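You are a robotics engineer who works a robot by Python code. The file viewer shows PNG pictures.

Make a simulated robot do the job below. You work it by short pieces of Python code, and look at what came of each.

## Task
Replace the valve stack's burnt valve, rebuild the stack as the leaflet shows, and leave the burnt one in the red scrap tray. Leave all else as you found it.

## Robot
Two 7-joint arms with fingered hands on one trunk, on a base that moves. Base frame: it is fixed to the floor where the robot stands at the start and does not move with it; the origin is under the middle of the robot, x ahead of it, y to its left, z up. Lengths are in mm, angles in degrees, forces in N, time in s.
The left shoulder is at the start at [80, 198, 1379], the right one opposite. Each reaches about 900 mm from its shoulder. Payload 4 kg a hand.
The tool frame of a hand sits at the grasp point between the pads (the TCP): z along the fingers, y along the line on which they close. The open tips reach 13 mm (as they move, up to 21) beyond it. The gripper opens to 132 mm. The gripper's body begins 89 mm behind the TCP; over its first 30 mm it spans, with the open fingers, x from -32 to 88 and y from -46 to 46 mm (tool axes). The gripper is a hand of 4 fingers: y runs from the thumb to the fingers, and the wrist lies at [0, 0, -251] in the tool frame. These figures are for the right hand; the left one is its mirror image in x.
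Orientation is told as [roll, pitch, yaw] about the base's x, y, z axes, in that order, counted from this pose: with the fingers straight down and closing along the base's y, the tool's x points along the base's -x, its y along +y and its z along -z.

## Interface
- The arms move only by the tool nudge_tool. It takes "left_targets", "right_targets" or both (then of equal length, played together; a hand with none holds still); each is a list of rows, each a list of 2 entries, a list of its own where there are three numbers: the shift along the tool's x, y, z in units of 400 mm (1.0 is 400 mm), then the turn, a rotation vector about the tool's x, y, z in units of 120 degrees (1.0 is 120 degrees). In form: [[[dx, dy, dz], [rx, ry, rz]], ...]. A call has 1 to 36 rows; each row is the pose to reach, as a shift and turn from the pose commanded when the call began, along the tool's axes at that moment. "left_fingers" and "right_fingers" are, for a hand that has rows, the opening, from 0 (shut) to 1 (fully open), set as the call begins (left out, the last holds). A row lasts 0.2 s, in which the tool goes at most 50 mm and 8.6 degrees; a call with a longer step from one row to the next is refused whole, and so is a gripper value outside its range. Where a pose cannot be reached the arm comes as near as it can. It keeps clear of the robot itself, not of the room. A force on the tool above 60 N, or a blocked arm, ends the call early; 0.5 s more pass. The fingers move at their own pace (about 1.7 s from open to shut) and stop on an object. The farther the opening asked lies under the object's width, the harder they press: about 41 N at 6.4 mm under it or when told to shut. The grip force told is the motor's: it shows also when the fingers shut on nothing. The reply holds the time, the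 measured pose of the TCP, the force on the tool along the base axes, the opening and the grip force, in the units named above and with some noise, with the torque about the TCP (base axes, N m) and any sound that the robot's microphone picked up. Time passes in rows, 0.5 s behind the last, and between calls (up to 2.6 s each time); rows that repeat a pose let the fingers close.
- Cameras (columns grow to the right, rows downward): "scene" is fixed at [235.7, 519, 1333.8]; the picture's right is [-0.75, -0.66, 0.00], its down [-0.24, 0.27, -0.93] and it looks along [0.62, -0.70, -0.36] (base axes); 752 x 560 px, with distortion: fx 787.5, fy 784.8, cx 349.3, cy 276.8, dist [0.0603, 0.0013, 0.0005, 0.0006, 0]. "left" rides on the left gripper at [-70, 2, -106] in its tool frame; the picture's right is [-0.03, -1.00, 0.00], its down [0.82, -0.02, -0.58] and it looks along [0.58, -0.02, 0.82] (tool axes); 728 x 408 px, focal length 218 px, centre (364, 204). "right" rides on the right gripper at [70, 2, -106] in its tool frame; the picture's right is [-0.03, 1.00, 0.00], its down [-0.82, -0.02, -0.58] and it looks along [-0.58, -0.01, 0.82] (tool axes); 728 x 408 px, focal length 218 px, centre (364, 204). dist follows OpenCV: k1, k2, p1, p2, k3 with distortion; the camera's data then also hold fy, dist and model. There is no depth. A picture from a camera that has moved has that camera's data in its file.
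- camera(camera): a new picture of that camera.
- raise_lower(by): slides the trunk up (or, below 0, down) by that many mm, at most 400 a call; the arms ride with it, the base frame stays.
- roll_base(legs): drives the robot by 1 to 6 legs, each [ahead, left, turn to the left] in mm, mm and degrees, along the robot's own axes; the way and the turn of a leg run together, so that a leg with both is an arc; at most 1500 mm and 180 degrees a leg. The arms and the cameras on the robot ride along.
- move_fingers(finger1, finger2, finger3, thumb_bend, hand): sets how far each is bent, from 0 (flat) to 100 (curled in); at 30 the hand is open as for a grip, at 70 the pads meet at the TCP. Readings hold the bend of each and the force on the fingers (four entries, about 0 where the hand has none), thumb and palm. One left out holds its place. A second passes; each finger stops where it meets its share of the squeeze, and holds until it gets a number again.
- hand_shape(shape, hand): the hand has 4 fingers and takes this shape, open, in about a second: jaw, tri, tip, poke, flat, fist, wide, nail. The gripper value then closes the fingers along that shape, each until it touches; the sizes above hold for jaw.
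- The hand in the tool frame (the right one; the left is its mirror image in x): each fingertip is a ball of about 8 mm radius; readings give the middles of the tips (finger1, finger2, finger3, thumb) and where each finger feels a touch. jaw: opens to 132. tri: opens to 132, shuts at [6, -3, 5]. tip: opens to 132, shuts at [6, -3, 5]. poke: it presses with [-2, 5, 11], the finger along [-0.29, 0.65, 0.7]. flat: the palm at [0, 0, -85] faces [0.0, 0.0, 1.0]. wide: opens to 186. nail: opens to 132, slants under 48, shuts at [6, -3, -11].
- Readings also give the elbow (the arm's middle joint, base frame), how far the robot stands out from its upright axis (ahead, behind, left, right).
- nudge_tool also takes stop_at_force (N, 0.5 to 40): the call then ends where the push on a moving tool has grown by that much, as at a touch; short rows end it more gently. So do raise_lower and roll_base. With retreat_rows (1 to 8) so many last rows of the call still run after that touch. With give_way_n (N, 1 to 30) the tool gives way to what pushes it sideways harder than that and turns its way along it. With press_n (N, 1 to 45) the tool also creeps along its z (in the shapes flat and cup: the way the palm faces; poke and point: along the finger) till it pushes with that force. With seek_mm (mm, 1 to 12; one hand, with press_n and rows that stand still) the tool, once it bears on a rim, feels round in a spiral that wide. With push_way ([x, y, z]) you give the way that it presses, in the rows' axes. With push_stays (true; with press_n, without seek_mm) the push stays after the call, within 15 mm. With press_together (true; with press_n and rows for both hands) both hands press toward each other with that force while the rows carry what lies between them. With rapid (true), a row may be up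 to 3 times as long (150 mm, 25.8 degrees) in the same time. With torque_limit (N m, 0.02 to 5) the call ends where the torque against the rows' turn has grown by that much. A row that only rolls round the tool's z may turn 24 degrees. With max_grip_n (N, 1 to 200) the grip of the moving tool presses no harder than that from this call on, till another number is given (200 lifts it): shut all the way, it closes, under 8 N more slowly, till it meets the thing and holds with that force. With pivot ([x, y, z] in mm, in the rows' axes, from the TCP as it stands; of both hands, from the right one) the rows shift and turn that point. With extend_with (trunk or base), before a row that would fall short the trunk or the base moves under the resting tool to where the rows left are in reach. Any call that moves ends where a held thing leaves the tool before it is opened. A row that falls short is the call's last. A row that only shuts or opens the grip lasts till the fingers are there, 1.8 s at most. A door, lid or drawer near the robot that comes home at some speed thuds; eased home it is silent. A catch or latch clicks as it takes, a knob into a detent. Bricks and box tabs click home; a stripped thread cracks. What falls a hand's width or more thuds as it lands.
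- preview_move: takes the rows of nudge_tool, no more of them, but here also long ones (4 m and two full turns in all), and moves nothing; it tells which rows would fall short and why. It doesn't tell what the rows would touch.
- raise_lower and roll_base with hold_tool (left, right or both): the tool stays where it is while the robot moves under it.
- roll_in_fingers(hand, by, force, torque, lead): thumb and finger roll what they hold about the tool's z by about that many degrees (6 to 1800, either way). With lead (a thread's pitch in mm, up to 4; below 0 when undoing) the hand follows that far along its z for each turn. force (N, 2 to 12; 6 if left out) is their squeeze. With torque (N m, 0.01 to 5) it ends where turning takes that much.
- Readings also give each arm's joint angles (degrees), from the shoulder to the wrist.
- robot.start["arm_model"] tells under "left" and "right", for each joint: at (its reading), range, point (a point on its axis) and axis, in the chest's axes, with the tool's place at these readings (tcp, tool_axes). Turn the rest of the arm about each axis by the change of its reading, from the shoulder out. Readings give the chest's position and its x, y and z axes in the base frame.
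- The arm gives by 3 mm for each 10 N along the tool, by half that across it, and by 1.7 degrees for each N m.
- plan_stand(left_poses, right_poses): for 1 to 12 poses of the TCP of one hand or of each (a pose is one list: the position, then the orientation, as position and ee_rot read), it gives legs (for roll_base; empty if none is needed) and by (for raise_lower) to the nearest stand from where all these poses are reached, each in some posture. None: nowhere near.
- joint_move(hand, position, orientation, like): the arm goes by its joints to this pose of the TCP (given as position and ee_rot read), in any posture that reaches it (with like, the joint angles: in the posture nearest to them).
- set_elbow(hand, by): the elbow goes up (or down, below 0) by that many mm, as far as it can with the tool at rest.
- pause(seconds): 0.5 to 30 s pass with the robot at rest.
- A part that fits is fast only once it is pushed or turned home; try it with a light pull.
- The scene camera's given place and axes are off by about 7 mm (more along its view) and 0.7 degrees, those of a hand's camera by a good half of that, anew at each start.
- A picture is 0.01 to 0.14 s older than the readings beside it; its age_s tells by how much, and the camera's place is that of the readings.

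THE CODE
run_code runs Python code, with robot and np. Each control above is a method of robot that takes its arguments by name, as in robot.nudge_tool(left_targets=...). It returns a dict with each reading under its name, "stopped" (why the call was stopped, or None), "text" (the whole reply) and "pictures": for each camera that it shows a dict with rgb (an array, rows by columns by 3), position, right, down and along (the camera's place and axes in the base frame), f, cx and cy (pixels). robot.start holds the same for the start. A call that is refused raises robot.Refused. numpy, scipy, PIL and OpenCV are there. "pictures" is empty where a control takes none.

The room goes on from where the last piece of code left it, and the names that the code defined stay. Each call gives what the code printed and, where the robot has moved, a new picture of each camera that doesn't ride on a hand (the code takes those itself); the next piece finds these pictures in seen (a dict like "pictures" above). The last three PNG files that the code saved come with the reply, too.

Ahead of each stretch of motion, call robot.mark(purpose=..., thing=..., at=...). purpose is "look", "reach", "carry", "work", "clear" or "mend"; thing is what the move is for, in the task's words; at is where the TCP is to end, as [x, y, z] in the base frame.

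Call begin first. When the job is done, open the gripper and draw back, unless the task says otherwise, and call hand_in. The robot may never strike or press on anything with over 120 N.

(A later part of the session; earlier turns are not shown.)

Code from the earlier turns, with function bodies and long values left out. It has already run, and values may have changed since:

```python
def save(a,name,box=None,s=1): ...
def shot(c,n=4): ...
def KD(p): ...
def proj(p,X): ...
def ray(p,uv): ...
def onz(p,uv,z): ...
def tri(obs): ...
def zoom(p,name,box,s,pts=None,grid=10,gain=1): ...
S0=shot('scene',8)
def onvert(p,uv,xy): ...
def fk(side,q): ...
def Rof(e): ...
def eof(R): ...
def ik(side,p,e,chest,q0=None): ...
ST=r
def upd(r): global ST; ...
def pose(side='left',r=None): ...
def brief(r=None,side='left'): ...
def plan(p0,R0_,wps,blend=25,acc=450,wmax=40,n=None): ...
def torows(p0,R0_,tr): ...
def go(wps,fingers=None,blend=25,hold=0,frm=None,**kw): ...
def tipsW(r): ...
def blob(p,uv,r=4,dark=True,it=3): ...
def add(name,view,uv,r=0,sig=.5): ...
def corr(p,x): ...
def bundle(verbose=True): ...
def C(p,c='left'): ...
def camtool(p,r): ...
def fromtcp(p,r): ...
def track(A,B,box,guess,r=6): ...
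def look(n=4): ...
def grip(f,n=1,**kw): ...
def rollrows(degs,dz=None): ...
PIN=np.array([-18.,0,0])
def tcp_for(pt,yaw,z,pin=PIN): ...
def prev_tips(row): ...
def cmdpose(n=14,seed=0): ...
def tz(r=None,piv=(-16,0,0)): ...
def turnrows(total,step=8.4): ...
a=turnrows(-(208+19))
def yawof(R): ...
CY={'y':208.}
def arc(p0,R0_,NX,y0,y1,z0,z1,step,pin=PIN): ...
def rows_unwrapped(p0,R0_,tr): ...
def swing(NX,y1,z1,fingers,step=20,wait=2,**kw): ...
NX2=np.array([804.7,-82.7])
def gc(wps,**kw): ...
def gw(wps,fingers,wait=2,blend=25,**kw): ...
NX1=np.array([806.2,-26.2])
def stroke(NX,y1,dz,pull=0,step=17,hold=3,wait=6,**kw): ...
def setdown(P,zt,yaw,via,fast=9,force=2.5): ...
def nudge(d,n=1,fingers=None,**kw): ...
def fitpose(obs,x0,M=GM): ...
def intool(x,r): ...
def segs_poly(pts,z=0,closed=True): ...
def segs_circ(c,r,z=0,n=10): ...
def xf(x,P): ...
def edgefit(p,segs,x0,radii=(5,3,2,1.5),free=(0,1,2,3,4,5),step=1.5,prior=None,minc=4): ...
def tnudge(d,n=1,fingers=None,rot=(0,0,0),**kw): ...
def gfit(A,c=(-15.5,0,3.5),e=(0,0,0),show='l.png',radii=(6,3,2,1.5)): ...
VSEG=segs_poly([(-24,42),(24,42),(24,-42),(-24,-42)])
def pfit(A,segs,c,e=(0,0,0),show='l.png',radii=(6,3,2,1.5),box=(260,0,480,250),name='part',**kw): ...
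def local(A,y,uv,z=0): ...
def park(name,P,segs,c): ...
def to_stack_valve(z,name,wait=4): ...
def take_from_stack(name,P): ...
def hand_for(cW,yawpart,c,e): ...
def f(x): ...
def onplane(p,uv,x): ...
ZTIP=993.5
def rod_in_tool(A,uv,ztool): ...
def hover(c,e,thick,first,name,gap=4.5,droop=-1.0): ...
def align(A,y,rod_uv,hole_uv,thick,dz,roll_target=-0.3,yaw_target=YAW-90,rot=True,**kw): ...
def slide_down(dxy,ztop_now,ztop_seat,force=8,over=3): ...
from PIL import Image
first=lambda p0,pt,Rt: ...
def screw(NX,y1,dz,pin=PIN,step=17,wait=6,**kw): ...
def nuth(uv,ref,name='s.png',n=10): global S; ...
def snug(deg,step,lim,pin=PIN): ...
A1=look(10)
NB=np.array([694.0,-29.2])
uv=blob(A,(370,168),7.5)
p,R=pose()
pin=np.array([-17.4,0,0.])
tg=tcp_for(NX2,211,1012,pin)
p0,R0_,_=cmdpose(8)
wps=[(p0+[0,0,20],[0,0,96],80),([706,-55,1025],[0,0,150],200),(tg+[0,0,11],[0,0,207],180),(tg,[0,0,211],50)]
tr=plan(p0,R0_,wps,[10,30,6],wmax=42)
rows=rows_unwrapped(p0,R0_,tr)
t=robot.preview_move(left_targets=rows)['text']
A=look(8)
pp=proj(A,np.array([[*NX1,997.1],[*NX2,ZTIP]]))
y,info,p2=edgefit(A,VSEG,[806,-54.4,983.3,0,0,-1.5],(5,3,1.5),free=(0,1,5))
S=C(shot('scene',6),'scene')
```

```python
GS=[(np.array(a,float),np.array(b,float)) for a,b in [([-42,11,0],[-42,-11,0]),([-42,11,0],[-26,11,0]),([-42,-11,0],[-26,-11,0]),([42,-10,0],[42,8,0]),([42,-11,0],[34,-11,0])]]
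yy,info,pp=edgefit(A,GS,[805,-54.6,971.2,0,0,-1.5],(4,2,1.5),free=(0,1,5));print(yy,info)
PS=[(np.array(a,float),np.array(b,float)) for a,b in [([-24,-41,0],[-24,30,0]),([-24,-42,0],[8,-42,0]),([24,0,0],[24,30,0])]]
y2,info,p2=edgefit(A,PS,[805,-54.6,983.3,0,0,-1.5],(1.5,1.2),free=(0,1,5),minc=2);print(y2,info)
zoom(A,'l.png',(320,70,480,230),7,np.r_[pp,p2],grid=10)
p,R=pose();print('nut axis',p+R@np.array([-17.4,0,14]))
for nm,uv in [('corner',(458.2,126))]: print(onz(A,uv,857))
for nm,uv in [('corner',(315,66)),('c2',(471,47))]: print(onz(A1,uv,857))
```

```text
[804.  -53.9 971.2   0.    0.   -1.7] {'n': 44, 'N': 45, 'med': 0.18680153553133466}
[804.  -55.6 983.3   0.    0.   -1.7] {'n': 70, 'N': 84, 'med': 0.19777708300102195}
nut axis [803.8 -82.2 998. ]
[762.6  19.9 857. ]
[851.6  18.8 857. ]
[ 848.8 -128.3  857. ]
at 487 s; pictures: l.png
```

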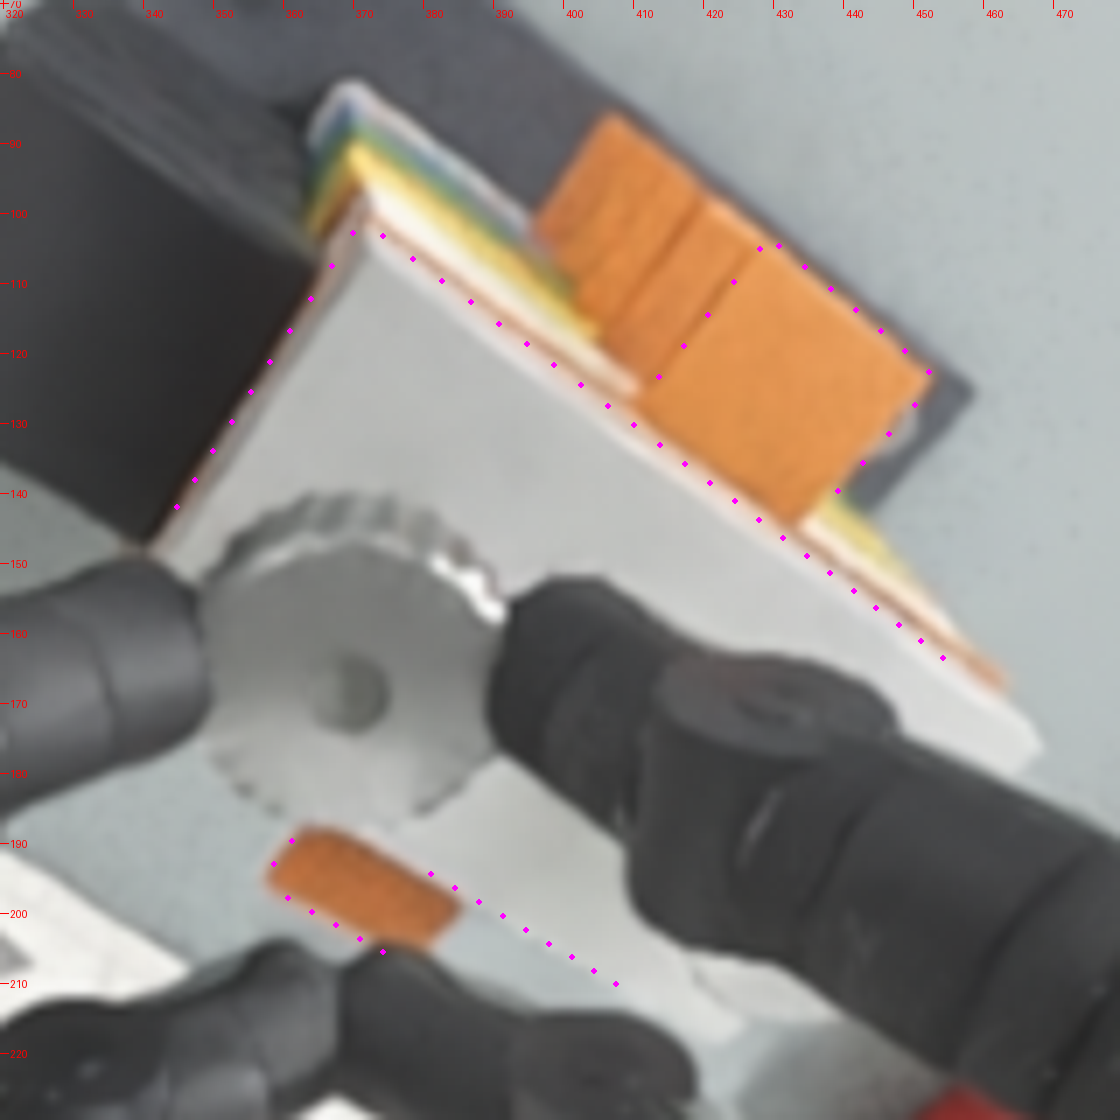

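```python
p0,R0_=pose()
go([(p0+[-.4,0,-2],None,9),(p0+[-.4,0,-12.7],None,7)],blend=.4,stop_at_force=3.5)
A=look(8);print(cmdpose(8)[0],blob(A,(370,169),7.5),ST['left_touch'])
zoom(A,'l.png',(310,120,430,220),9,grid=10)
S=C(shot('scene',6),'scene');zoom(S,'s.png',(270,250,370,350),9,grid=10)
```

```text
t 488.9 p [820.7, -73.5, 1001.4] e [-0.4, 0.0, -148.9] F [4.5, -0.4, -1.8] T [0.02, -0.04, 0.06] w 14.5 g 24.0 ff [23.2, 0.0, 0.0, 0.1, 20.7, 0.0] stop stopped in row 9 (left hand): the force on the tool changed by as much as was asked; the commanded pose now lies on the row's line, as far along as the tool got
   >> left joints allow a turn about the tool's z of: [260.0, -110.0]
   >> stopped in row 9 (left hand): the force on the tool changed by as much as was asked; the commanded pose now lies on the row's line, as far along as the tool got
[ 819.7  -73.3 1003. ] (np.float64(370.07), np.float64(169.73)) [[-18.0, 11.9, 4.3], None, None, [-17.7, -13.2, 3.7]]
at 489 s; pictures: scene, l.png, s.png
```

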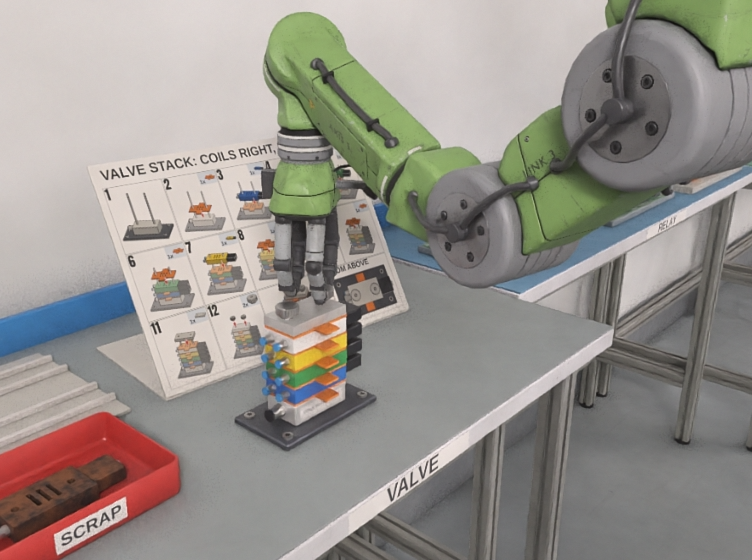

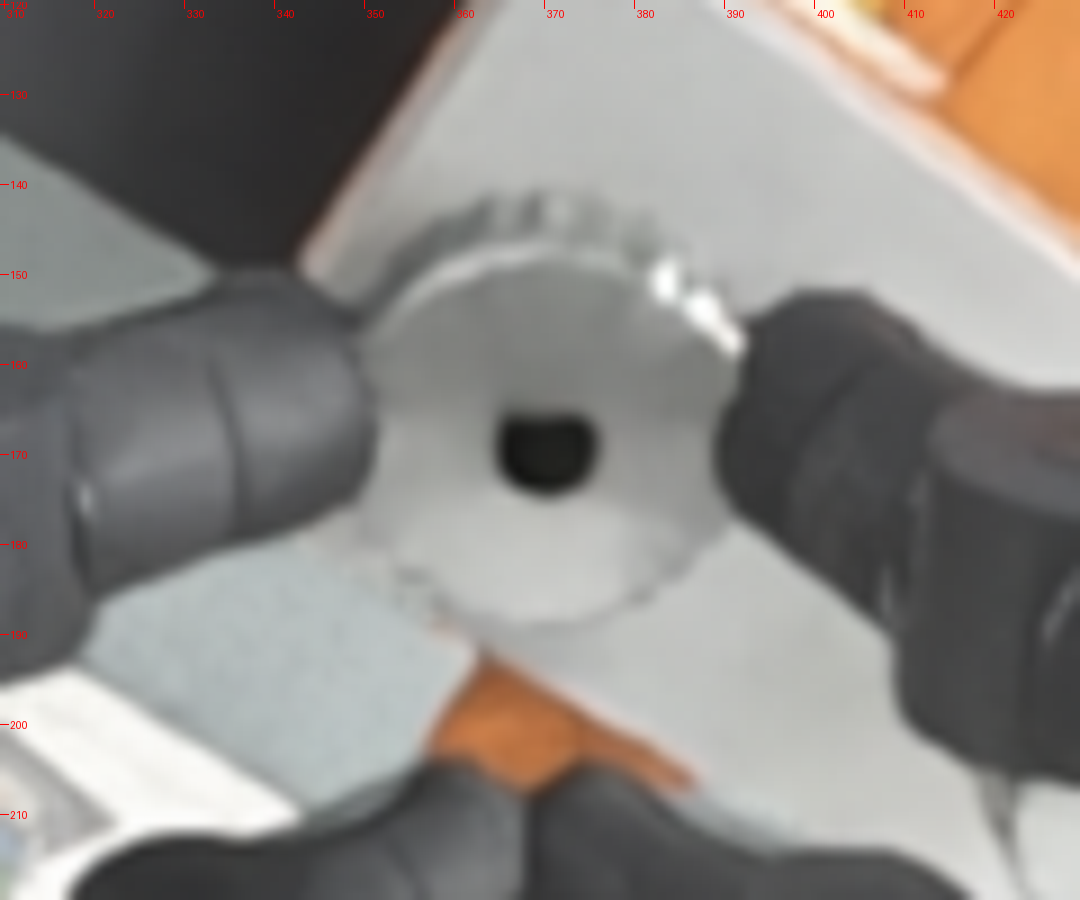

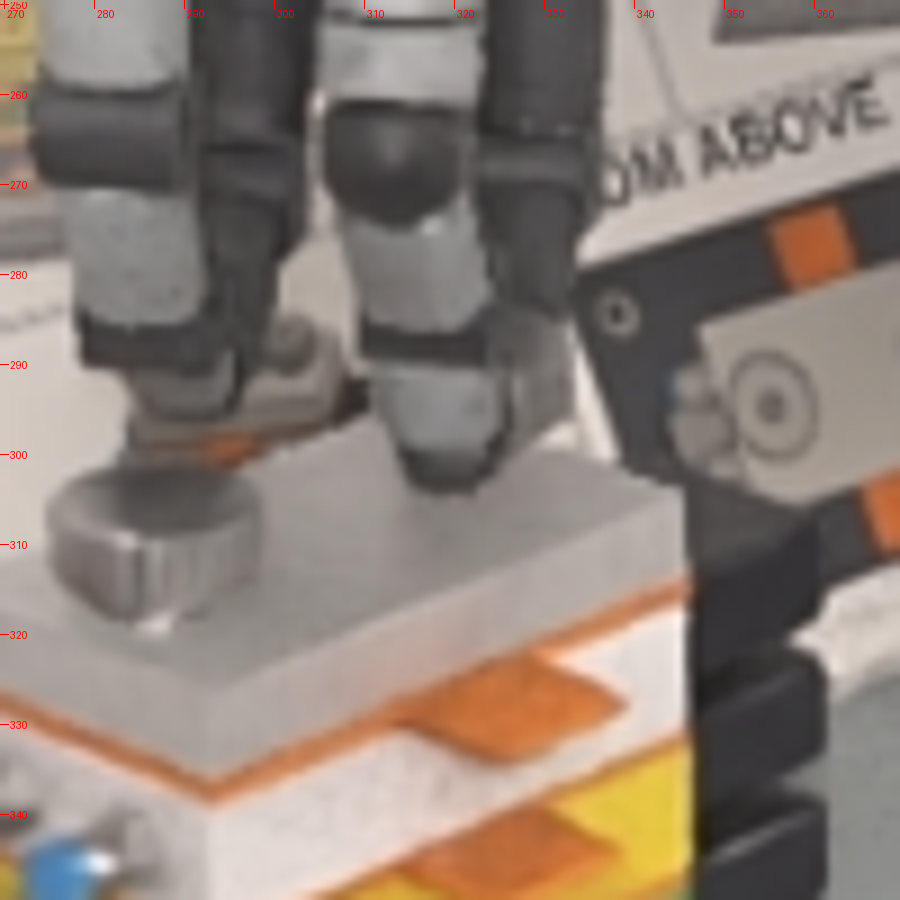

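```python
robot.mark(purpose='work',thing='second nut',at=tcp_for(NX2,-32,999.3,pin).tolist())
p0,R0_,_=cmdpose(10);print(p0)
tr=arc(p0,R0_,NX2+[.3,0],211,-32,p0[2],p0[2]-.7,13,np.array([-17.3,-.2,0]))
drop=p0[2]-1000.0
tr=[(p+[0,0,-drop*min(1,(i+1)/3)],R) for i,(p,R) in enumerate(tr)]
upd(robot.nudge_tool(left_targets=rows_unwrapped(p0,R0_,tr),rapid=True,torque_limit=0.25));brief();CY['y']=-32
print(tz(piv=PIN),ST['left_touch'])
def nuth2(v,n=10):
    global S
    S=C(shot('scene',n),'scene');zoom(S,'s.png',(270,250,370,350),9,grid=10)
    b=blob(S,(322.3,v),3.0);b0=blob(S0,(322.3,290.3),3.0);print('hole',b,'orig',b0,'above by',round((b0[1]-b[1])/.8,2),'mm')
nuth2(287.6)
```

```text
[ 819.7  -73.3 1003. ]
t 493.5 p [791.0, -72.3, 1000.3] e [0.0, -0.1, -32.4] F [-1.6, 4.9, 2.5] T [0.0, -0.02, 0.06] w 14.2 g 23.7 ff [23.9, 0.0, 0.0, 0.0, 21.2, 0.1] stop None
   >> left joints allow a turn about the tool's z of: [20.0, -350.0]
0.000962178585975644 [[-19.0, 12.4, 4.7], None, None, [-17.9, -13.0, 4.7]]
hole (np.float64(322.61), np.float64(287.85)) orig (np.float64(322.6), np.float64(290.42)) above by 3.21 mm
at 493 s; pictures: scene, s.png
```

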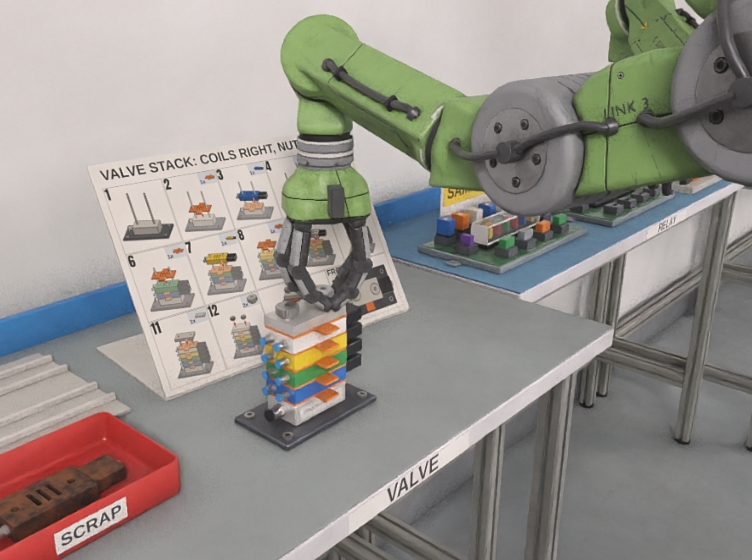

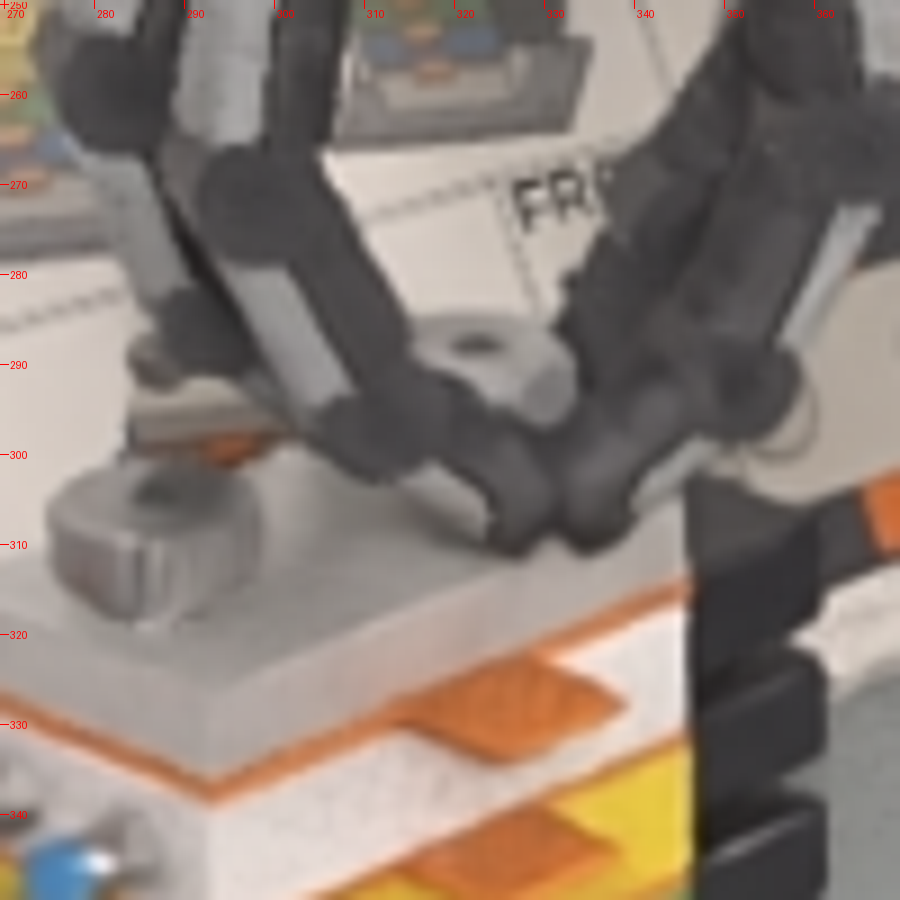

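```python
v=287.85
for z in (999.8,999.3,998.9):
    swing(NX2,211,z,30/132)
    if ST['stopped']: break
    screw(NX2,-32,-0.65,step=17,wait=6,torque_limit=0.2,max_grip_n=24)
    v+=.52;nuth2(v)
    if ST['stopped']: break
```

```text
t 498.8 p [821.0, -73.3, 1001.9] e [0.0, -0.1, -148.9] F [0.4, 0.8, -0.3] T [-0.01, -0.03, 0.03] w 31.3 g 0.1 ff [0.0, 0.0, 0.0, 0.0, 0.0, 0.0] stop None
   >> left joints allow a turn about the tool's z of: [260.0, -110.0]
t 504.0 p [789.1, -71.0, 999.4] e [0.0, 0.1, -31.9] F [2.3, 1.7, -0.2] T [0.06, 0.04, 0.08] w 14.1 g 24.4 ff [23.5, 0.0, 0.0, 0.0, 21.1, 0.0] stop None
   >> left joints allow a turn about the tool's z of: [20.0, -350.0]
rows 22 yaw 211.0 -> -32.0 cmd z 999.5 tz 0.032 [[-18.3, 11.9, 4.9], None, None, [-17.8, -12.9, 3.9]]
hole (np.float64(322.86), np.float64(288.16)) orig (np.float64(322.6), np.float64(290.42)) above by 2.82 mm
t 508.5 p [821.0, -74.3, 1000.3] e [0.1, -0.2, -149.0] F [-0.5, 0.0, 0.2] T [0.0, 0.03, 0.02] w 30.0 g 0.0 ff [0.1, 0.1, 0.0, 0.0, 0.1, 0.0] stop None
   >> left joints allow a turn about the tool's z of: [260.0, -110.0]
t 514.5 p [789.5, -73.1, 999.5] e [0.0, 0.0, -32.0] F [0.8, 2.6, 3.3] T [0.0, -0.08, 0.03] w 14.0 g 24.1 ff [23.7, 0.0, 0.1, 0.0, 21.7, 0.0] stop None
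   >> left joints allow a turn about the tool's z of: [20.0, -350.0]
rows 22 yaw 211.0 -> -32.0 cmd z 998.6 tz -0.017 [[-18.6, 12.2, 5.0], None, None, [-19.1, -12.7, 4.6]]
hole (np.float64(322.04), np.float64(288.94)) orig (np.float64(322.6), np.float64(290.42)) above by 1.85 mm
t 519.0 p [820.3, -73.9, 1000.1] e [0.1, -0.3, -148.8] F [-0.3, 0.1, 0.1] T [-0.01, -0.01, 0.03] w 29.9 g 0.1 ff [0.0, 0.0, 0.5, 0.1, 0.0, 0.1] stop None
   >> left joints allow a turn about the tool's z of: [260.0, -110.0]
t 524.2 p [791.0, -72.8, 998.1] e [0.2, 0.0, -32.1] F [0.6, 2.2, 0.3] T [0.05, 0.03, 0.06] w 12.7 g 23.8 ff [24.0, 0.0, 0.0, 0.1, 22.4, 0.0] stop None
   >> left joints allow a turn about the tool's z of: [20.0, -350.0]
rows 22 yaw 211.1 -> -32.0 cmd z 998.2 tz 0.021 [[-19.0, 13.7, 5.2], None, None, [-19.0, -13.0, 4.7]]
hole (np.float64(322.06), np.float64(289.47)) orig (np.float64(322.6), np.float64(290.42)) above by 1.19 mm
at 524 s; pictures: scene, s.png
```

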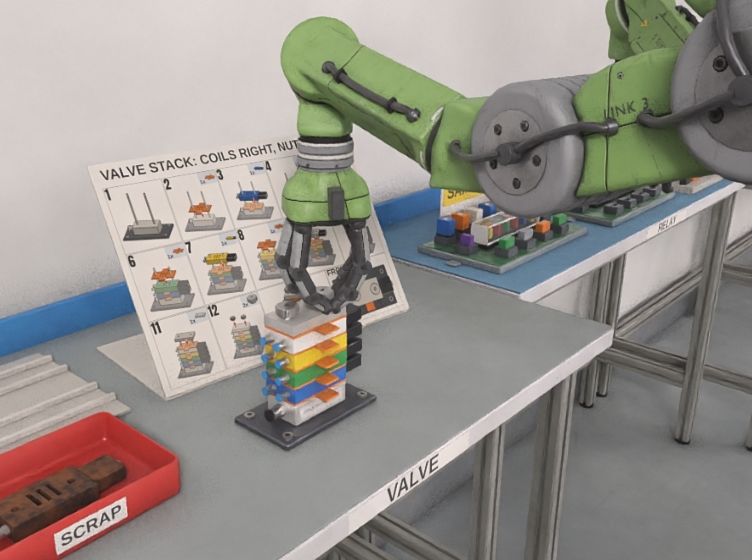

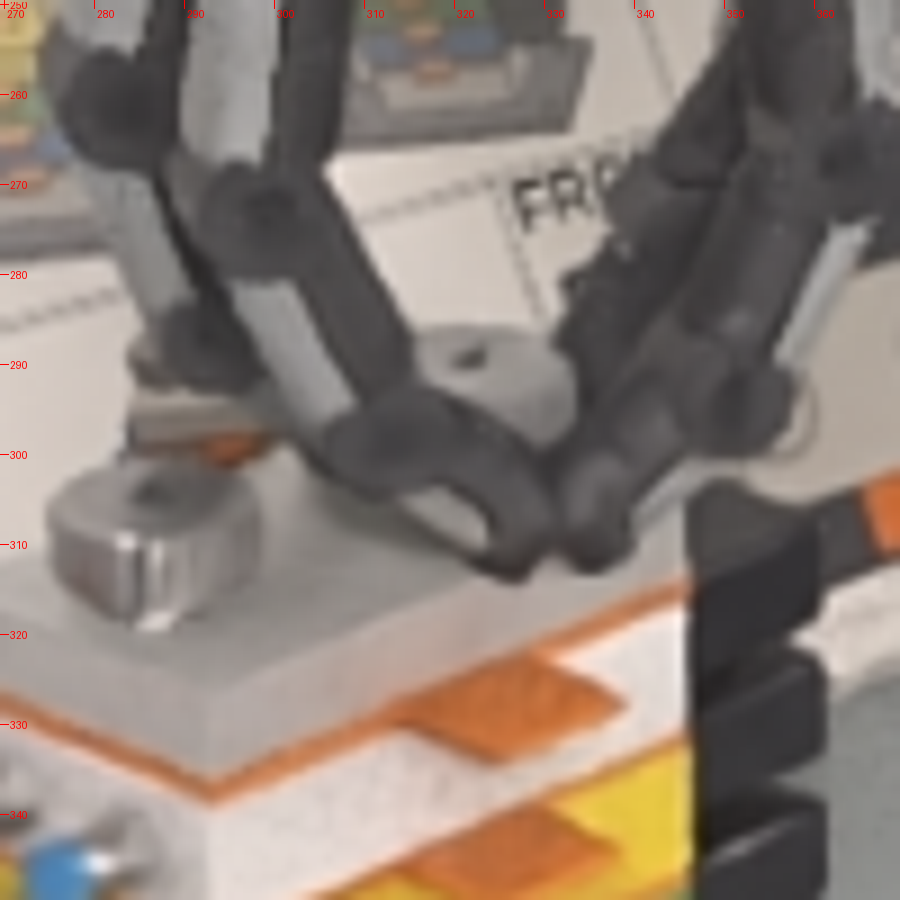

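```python
v=289.47
for z,lim in ((998.6,.18),(998.4,.14)):
    swing(NX2,206,z,30/132)
    if ST['stopped']: break
    screw(NX2,-32,-0.55,step=15,wait=6,torque_limit=lim,max_grip_n=24)
    v+=.5;nuth2(v)
    if ST['stopped']: break
```

```text
t 528.5 p [821.7, -74.3, 999.1] e [-0.1, 0.0, -153.5] F [0.0, 0.3, 0.2] T [-0.01, 0.02, 0.02] w 31.5 g 0.1 ff [0.0, 0.1, 0.1, 0.0, 0.0, 0.0] stop None
   >> left joints allow a turn about the tool's z of: [260.0, -110.0]
t 534.0 p [789.5, -72.1, 997.1] e [0.1, 0.3, -32.1] F [0.9, 3.6, -0.2] T [0.02, 0.0, 0.08] w 12.0 g 24.2 ff [24.7, 0.1, 0.0, 0.0, 22.1, 0.0] stop None
   >> left joints allow a turn about the tool's z of: [20.0, -350.0]
rows 23 yaw 206.0 -> -32.0 cmd z 998.1 tz 0.016 [[-19.9, 12.9, 5.1], None, None, [-17.6, -13.0, 5.0]]
hole (np.float64(322.15), np.float64(289.92)) orig (np.float64(322.6), np.float64(290.42)) above by 0.62 mm
t 538.2 p [821.7, -75.1, 999.3] e [0.0, -0.1, -153.9] F [-0.7, -0.1, 0.1] T [-0.01, -0.01, 0.02] w 31.6 g 0.0 ff [0.1, 0.1, 0.1, 0.1, 0.0, 0.0] stop None
   >> left joints allow a turn about the tool's z of: [260.0, -110.0]
t 543.7 p [791.2, -73.2, 998.8] e [0.1, 0.0, -32.1] F [0.8, 3.5, -0.6] T [0.06, 0.02, 0.08] w 14.0 g 23.9 ff [24.1, 0.0, 0.0, 0.0, 21.3, 0.1] stop None
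   >> left joints allow a turn about the tool's z of: [20.0, -350.0]
rows 23 yaw 206.0 -> -32.0 cmd z 997.6 tz 0.019 [[-19.0, 12.5, 5.1], None, None, [-18.1, -13.7, 3.8]]
hole (np.float64(322.39), np.float64(290.38)) orig (np.float64(322.6), np.float64(290.42)) above by 0.05 mm
at 544 s; pictures: scene, s.png
```

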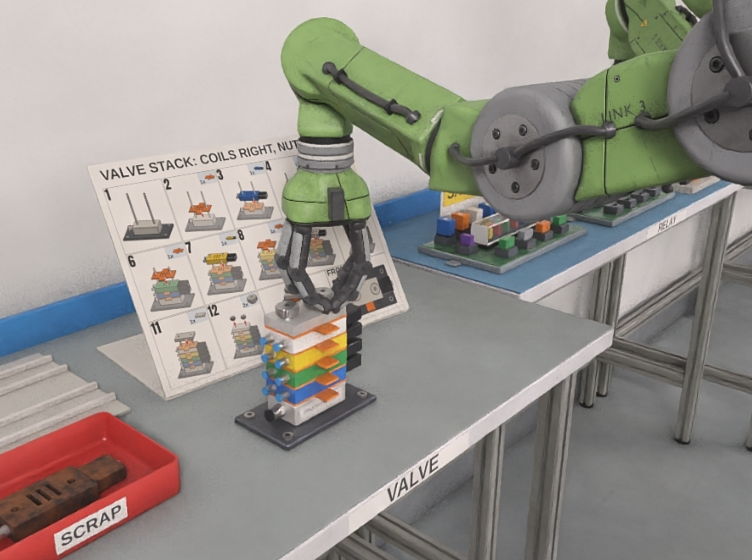

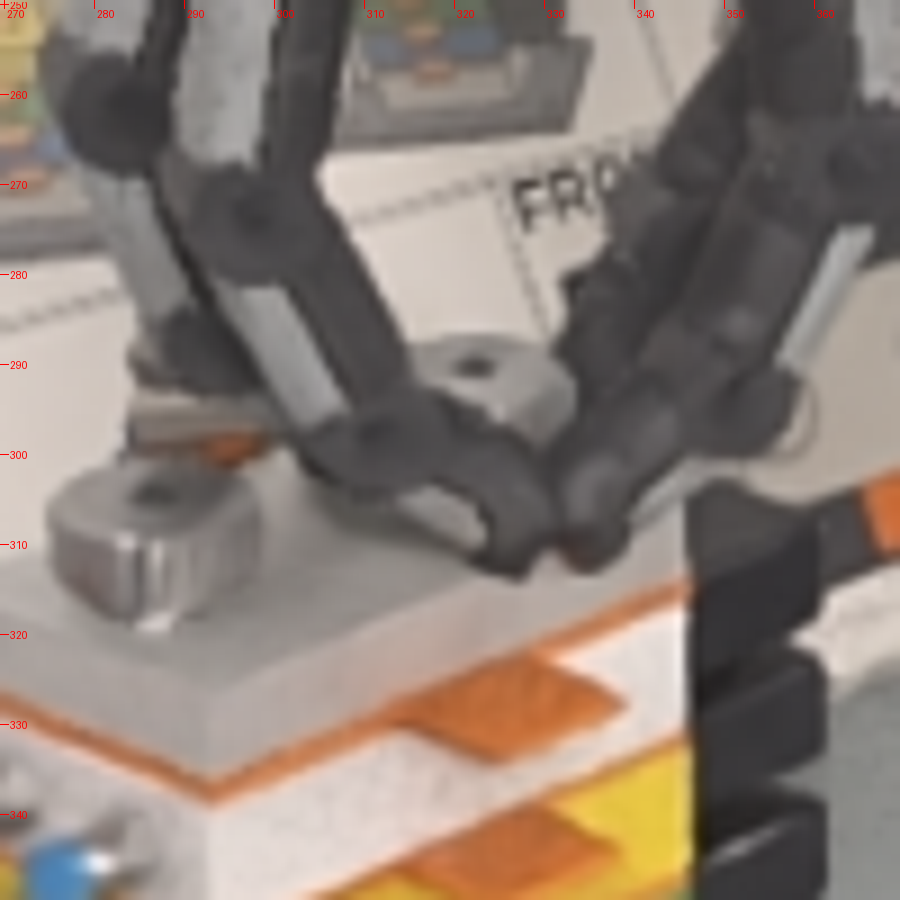

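```python
swing(NX2,150,998.2,30/132)
screw(NX2+[0,.3],-24,-0.3,step=6.2,wait=6,torque_limit=0.22,max_grip_n=28)
nuth2(290.6)
```

```text
t 547.8 p [820.0, -92.0, 997.2] e [-0.1, 0.1, 150.0] F [-0.4, 0.4, 0.4] T [-0.04, 0.0, 0.0] w 30.0 g 0.0 ff [0.1, 0.1, 0.1, 0.0, 0.0, 0.0] stop None
   >> left joints allow a turn about the tool's z of: [210.0, -170.0]
t 555.5 p [793.1, -95.4, 998.2] e [0.2, -0.1, 48.6] F [-2.0, -0.1, -0.5] T [0.02, 0.02, 0.14] w 15.0 g 28.1 ff [27.9, 0.1, 0.1, 0.1, 26.0, 0.0] stop stopped in row 25 (left hand): the torque grew by the amount asked; the commanded pose is now the measured one
   >> left joints allow a turn about the tool's z of: [100.0, -270.0]
   >> stopped in row 25 (left hand): the torque grew by the amount asked; the commanded pose is now the measured one
rows 36 yaw 150.0 -> 48.1 cmd z 999.1 tz 0.114 [[-18.7, 12.2, 5.1], None, None, [-16.9, -13.8, 4.3]]
hole (np.float64(317.0), np.float64(287.21)) orig (np.float64(322.6), np.float64(290.42)) above by 4.01 mm
at 555 s; pictures: scene, s.png
```

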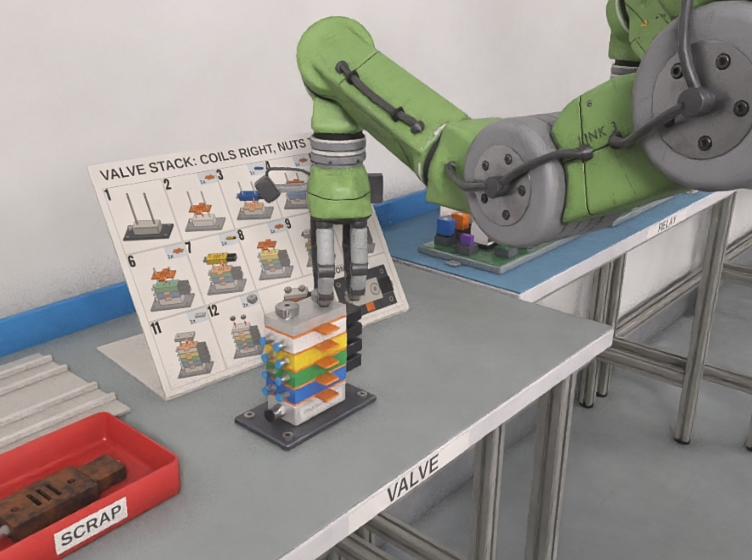

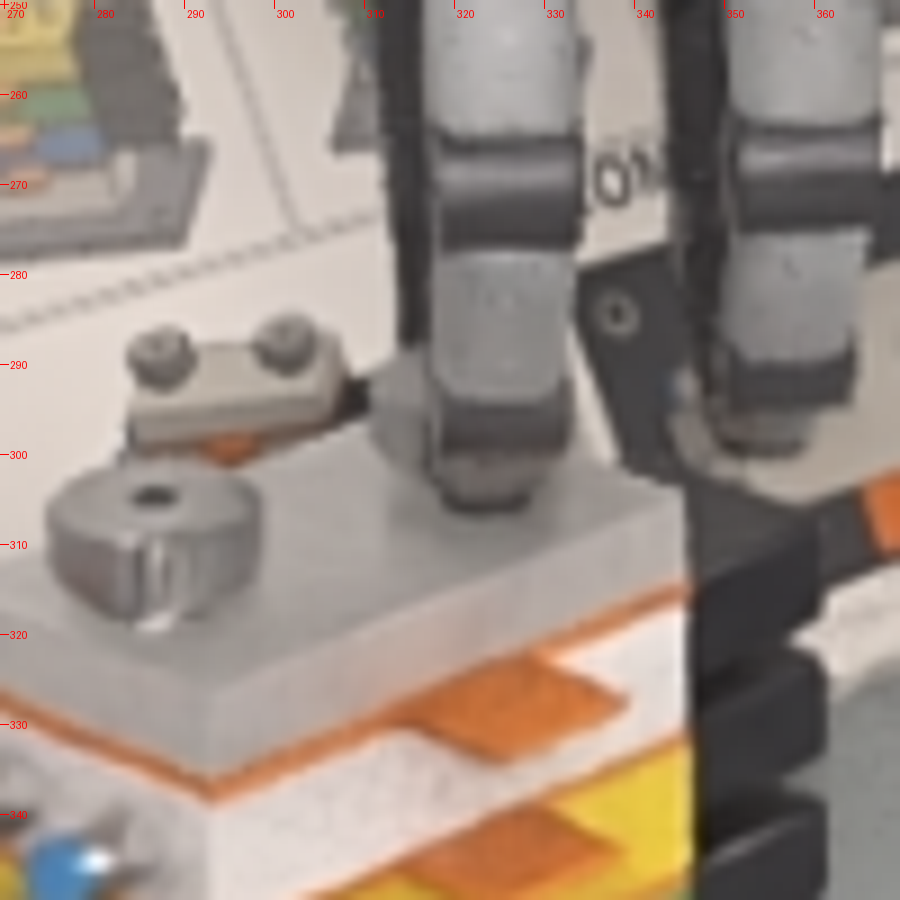

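```python
snug(24,2,0.17)
A=look(8);zoom(A,'l.png',(250,40,500,260),4.5,grid=10)
```

```text
t 558.8 p [788.2, -88.9, 998.9] e [0.3, 0.4, 24.7] F [-2.3, 1.5, -4.7] T [0.01, 0.1, 0.24] w 15.0 g 28.1 ff [28.2, 0.1, 0.0, 0.0, 26.4, 0.0] stop None
   >> left joints allow a turn about the tool's z of: [80.0, -290.0]
turned 23.9 tz 0.198 [[-17.9, 12.4, 4.6], None, None, [-19.2, -12.3, 3.9]]
at 559 s; pictures: scene, l.png
```

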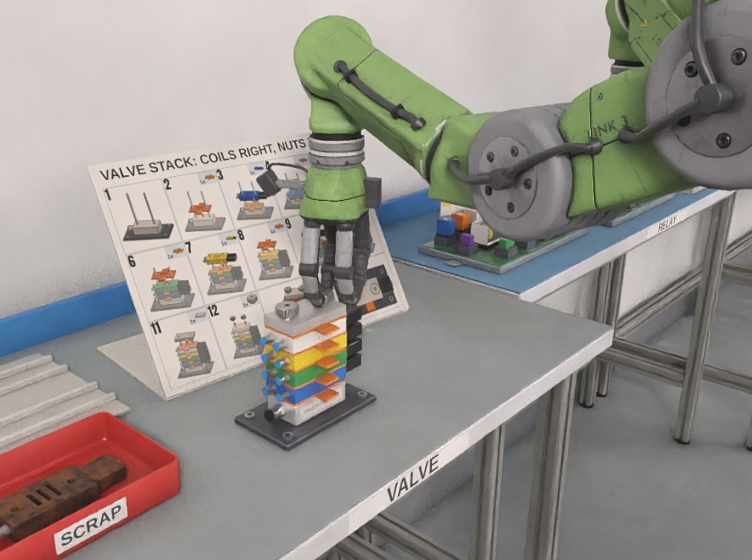

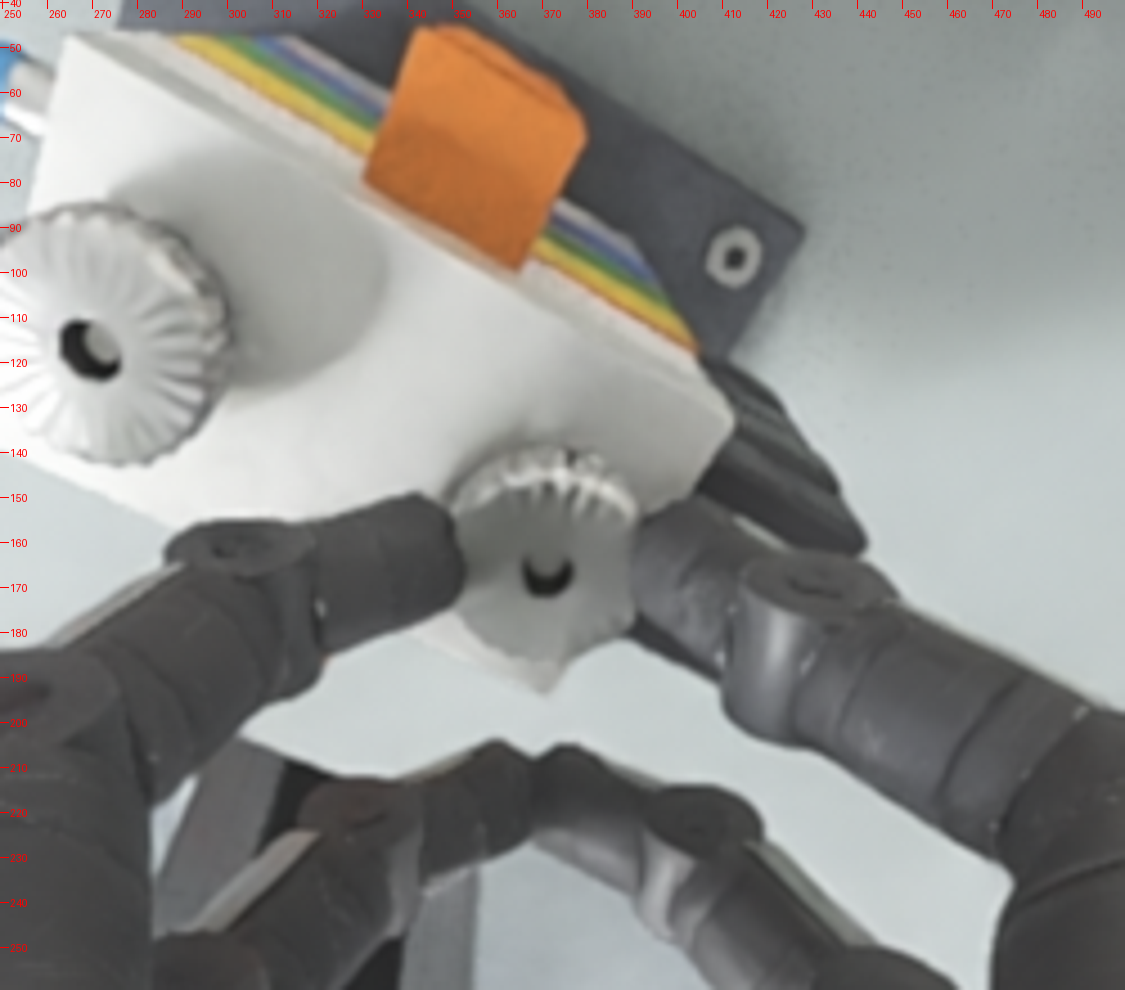

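```python
tg=np.array([650,-150,1120.])
robot.mark(purpose='clear',thing='valve stack',at=tg.tolist())
grip(36/132,1)
p0,R0_,_=cmdpose(8)
tr=plan(p0,R0_,[(p0+[0,0,55],None,150),(tg,[0,0,10],200)],25,wmax=42)
rows=rows_unwrapped(p0,R0_,tr)
t=robot.preview_move(left_targets=rows)['text'];print(t.split('\n')[0])
assert 'fall short' not in t
upd(robot.nudge_tool(left_targets=rows,left_fingers=1.0));brief()
S=C(shot('scene',16),'scene')
for uv in ((287,304.4),(322.4,290.4)): print(blob(S,uv,3.1),blob(S0,uv,3.1))
a=np.hstack([np.clip(P_['rgb'][260:460,220:400],0,255) for P_ in (S0,S)]).astype(np.uint8)
Image.fromarray(a).resize((1620,900),Image.BICUBIC).save('cmp.png')
a=np.vstack([np.clip(P_['rgb'][110:560],0,255) for P_ in (S0,S)]).astype(np.uint8)
Image.fromarray(a).resize((1128,1350),Image.BICUBIC).save('all.png')
A=look(4);save(np.clip(A['rgb'],0,255),'l.png',s=2)
```

```text
t 561.8 p [786.9, -88.0, 1003.2] e [0.1, -0.2, 24.0] F [-0.5, 0.4, 0.3] T [-0.01, -0.01, -0.04] w 36.7 g 0.0 ff [0.1, 0.1, 0.0, 0.0, 0.0, 0.0] stop None
   >> left joints allow a turn about the tool's z of: [80.0, -290.0]
[[-17.8, 26.0, 4.9], [18.2, 25.7, 4.8], [18.3, -25.8, 4.4], [-18.0, -26.2, 4.7]]
left hand would fall short: row 6, 7, 8 (row 6: joint 3, 6 at its end (1 is at the shoulder); short by 20.0 mm and 2.0 degrees; no clear posture reaches the last pose from here; it does with the base -71.0 mm ahead and 71.0 to the left; it does with the tool turned by [-15.0, -3.0, 0.0] degrees about the base axes; with extend_with the robot looks for a place from which the rows are in reach)
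Traceback (most recent call last):
  File "code139", line 8, in <module>
    assert 'fall short' not in t
           ^^^^^^^^^^^^^^^^^^^^^
AssertionError
at 562 s; pictures: scene
```

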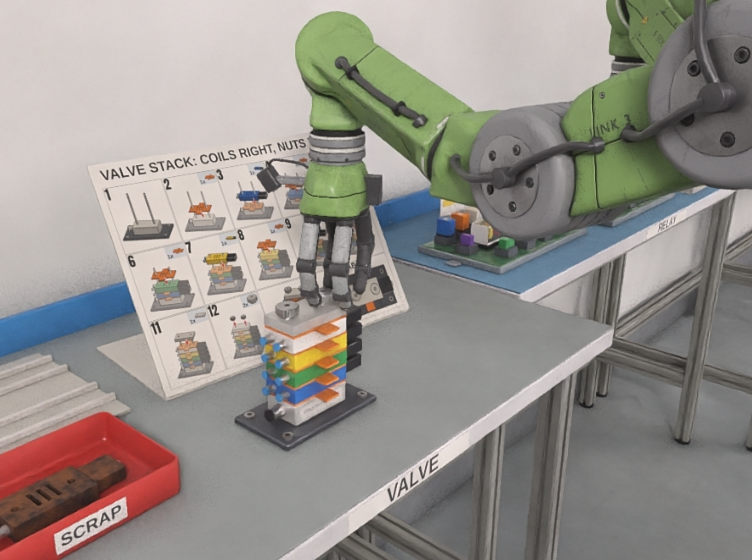

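```python
for tg,yw in [([690,-200,1080],24),([700,-190,1070],40),([710,-180,1060],50),([700,-150,1060],60)]:
    tr=plan(p0,R0_,[(p0+[0,0,52],None,150),(tg,[0,0,yw],200)],22,wmax=42)
    rows=rows_unwrapped(p0,R0_,tr)
    t=robot.preview_move(left_targets=rows)['text'];print(tg,t.split('\n')[0][:120])
    if 'fall short' not in t: break
assert 'fall short' not in t
robot.mark(purpose='clear',thing='valve stack',at=list(map(float,tg)))
upd(robot.nudge_tool(left_targets=rows,left_fingers=1.0));brief()
S=C(shot('scene',16),'scene')
for uv in ((287,304.4),(322.4,290.4)): print(blob(S,uv,3.1),blob(S0,uv,3.1))
a=np.hstack([np.clip(P_['rgb'][260:460,220:400],0,255) for P_ in (S0,S)]).astype(np.uint8)
Image.fromarray(a).resize((1620,900),Image.BICUBIC).save('cmp.png')
a=np.vstack([np.clip(P_['rgb'][110:560],0,255) for P_ in (S0,S)]).astype(np.uint8)
Image.fromarray(a).resize((1128,1350),Image.BICUBIC).save('all.png')
A=look(4);save(np.clip(A['rgb'],0,255),'l.png',s=2)
```

```text
[690, -200, 1080] every row is in reach
t 564.5 p [691.0, -200.0, 1080.6] e [0.2, -0.1, 24.1] F [0.0, -0.1, 0.0] T [-0.01, -0.03, 0.0] w 131.6 g 0.0 ff [0.1, 0.0, 0.0, 0.1, 0.1, 0.1] stop None
   >> left joints allow a turn about the tool's z of: [80.0, -270.0]
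(np.float64(286.7), np.float64(304.69)) (np.float64(286.9), np.float64(304.39))
(np.float64(322.37), np.float64(290.6)) (np.float64(322.59), np.float64(290.42))
at 565 s; pictures: scene, cmp.png, all.png, l.png
```

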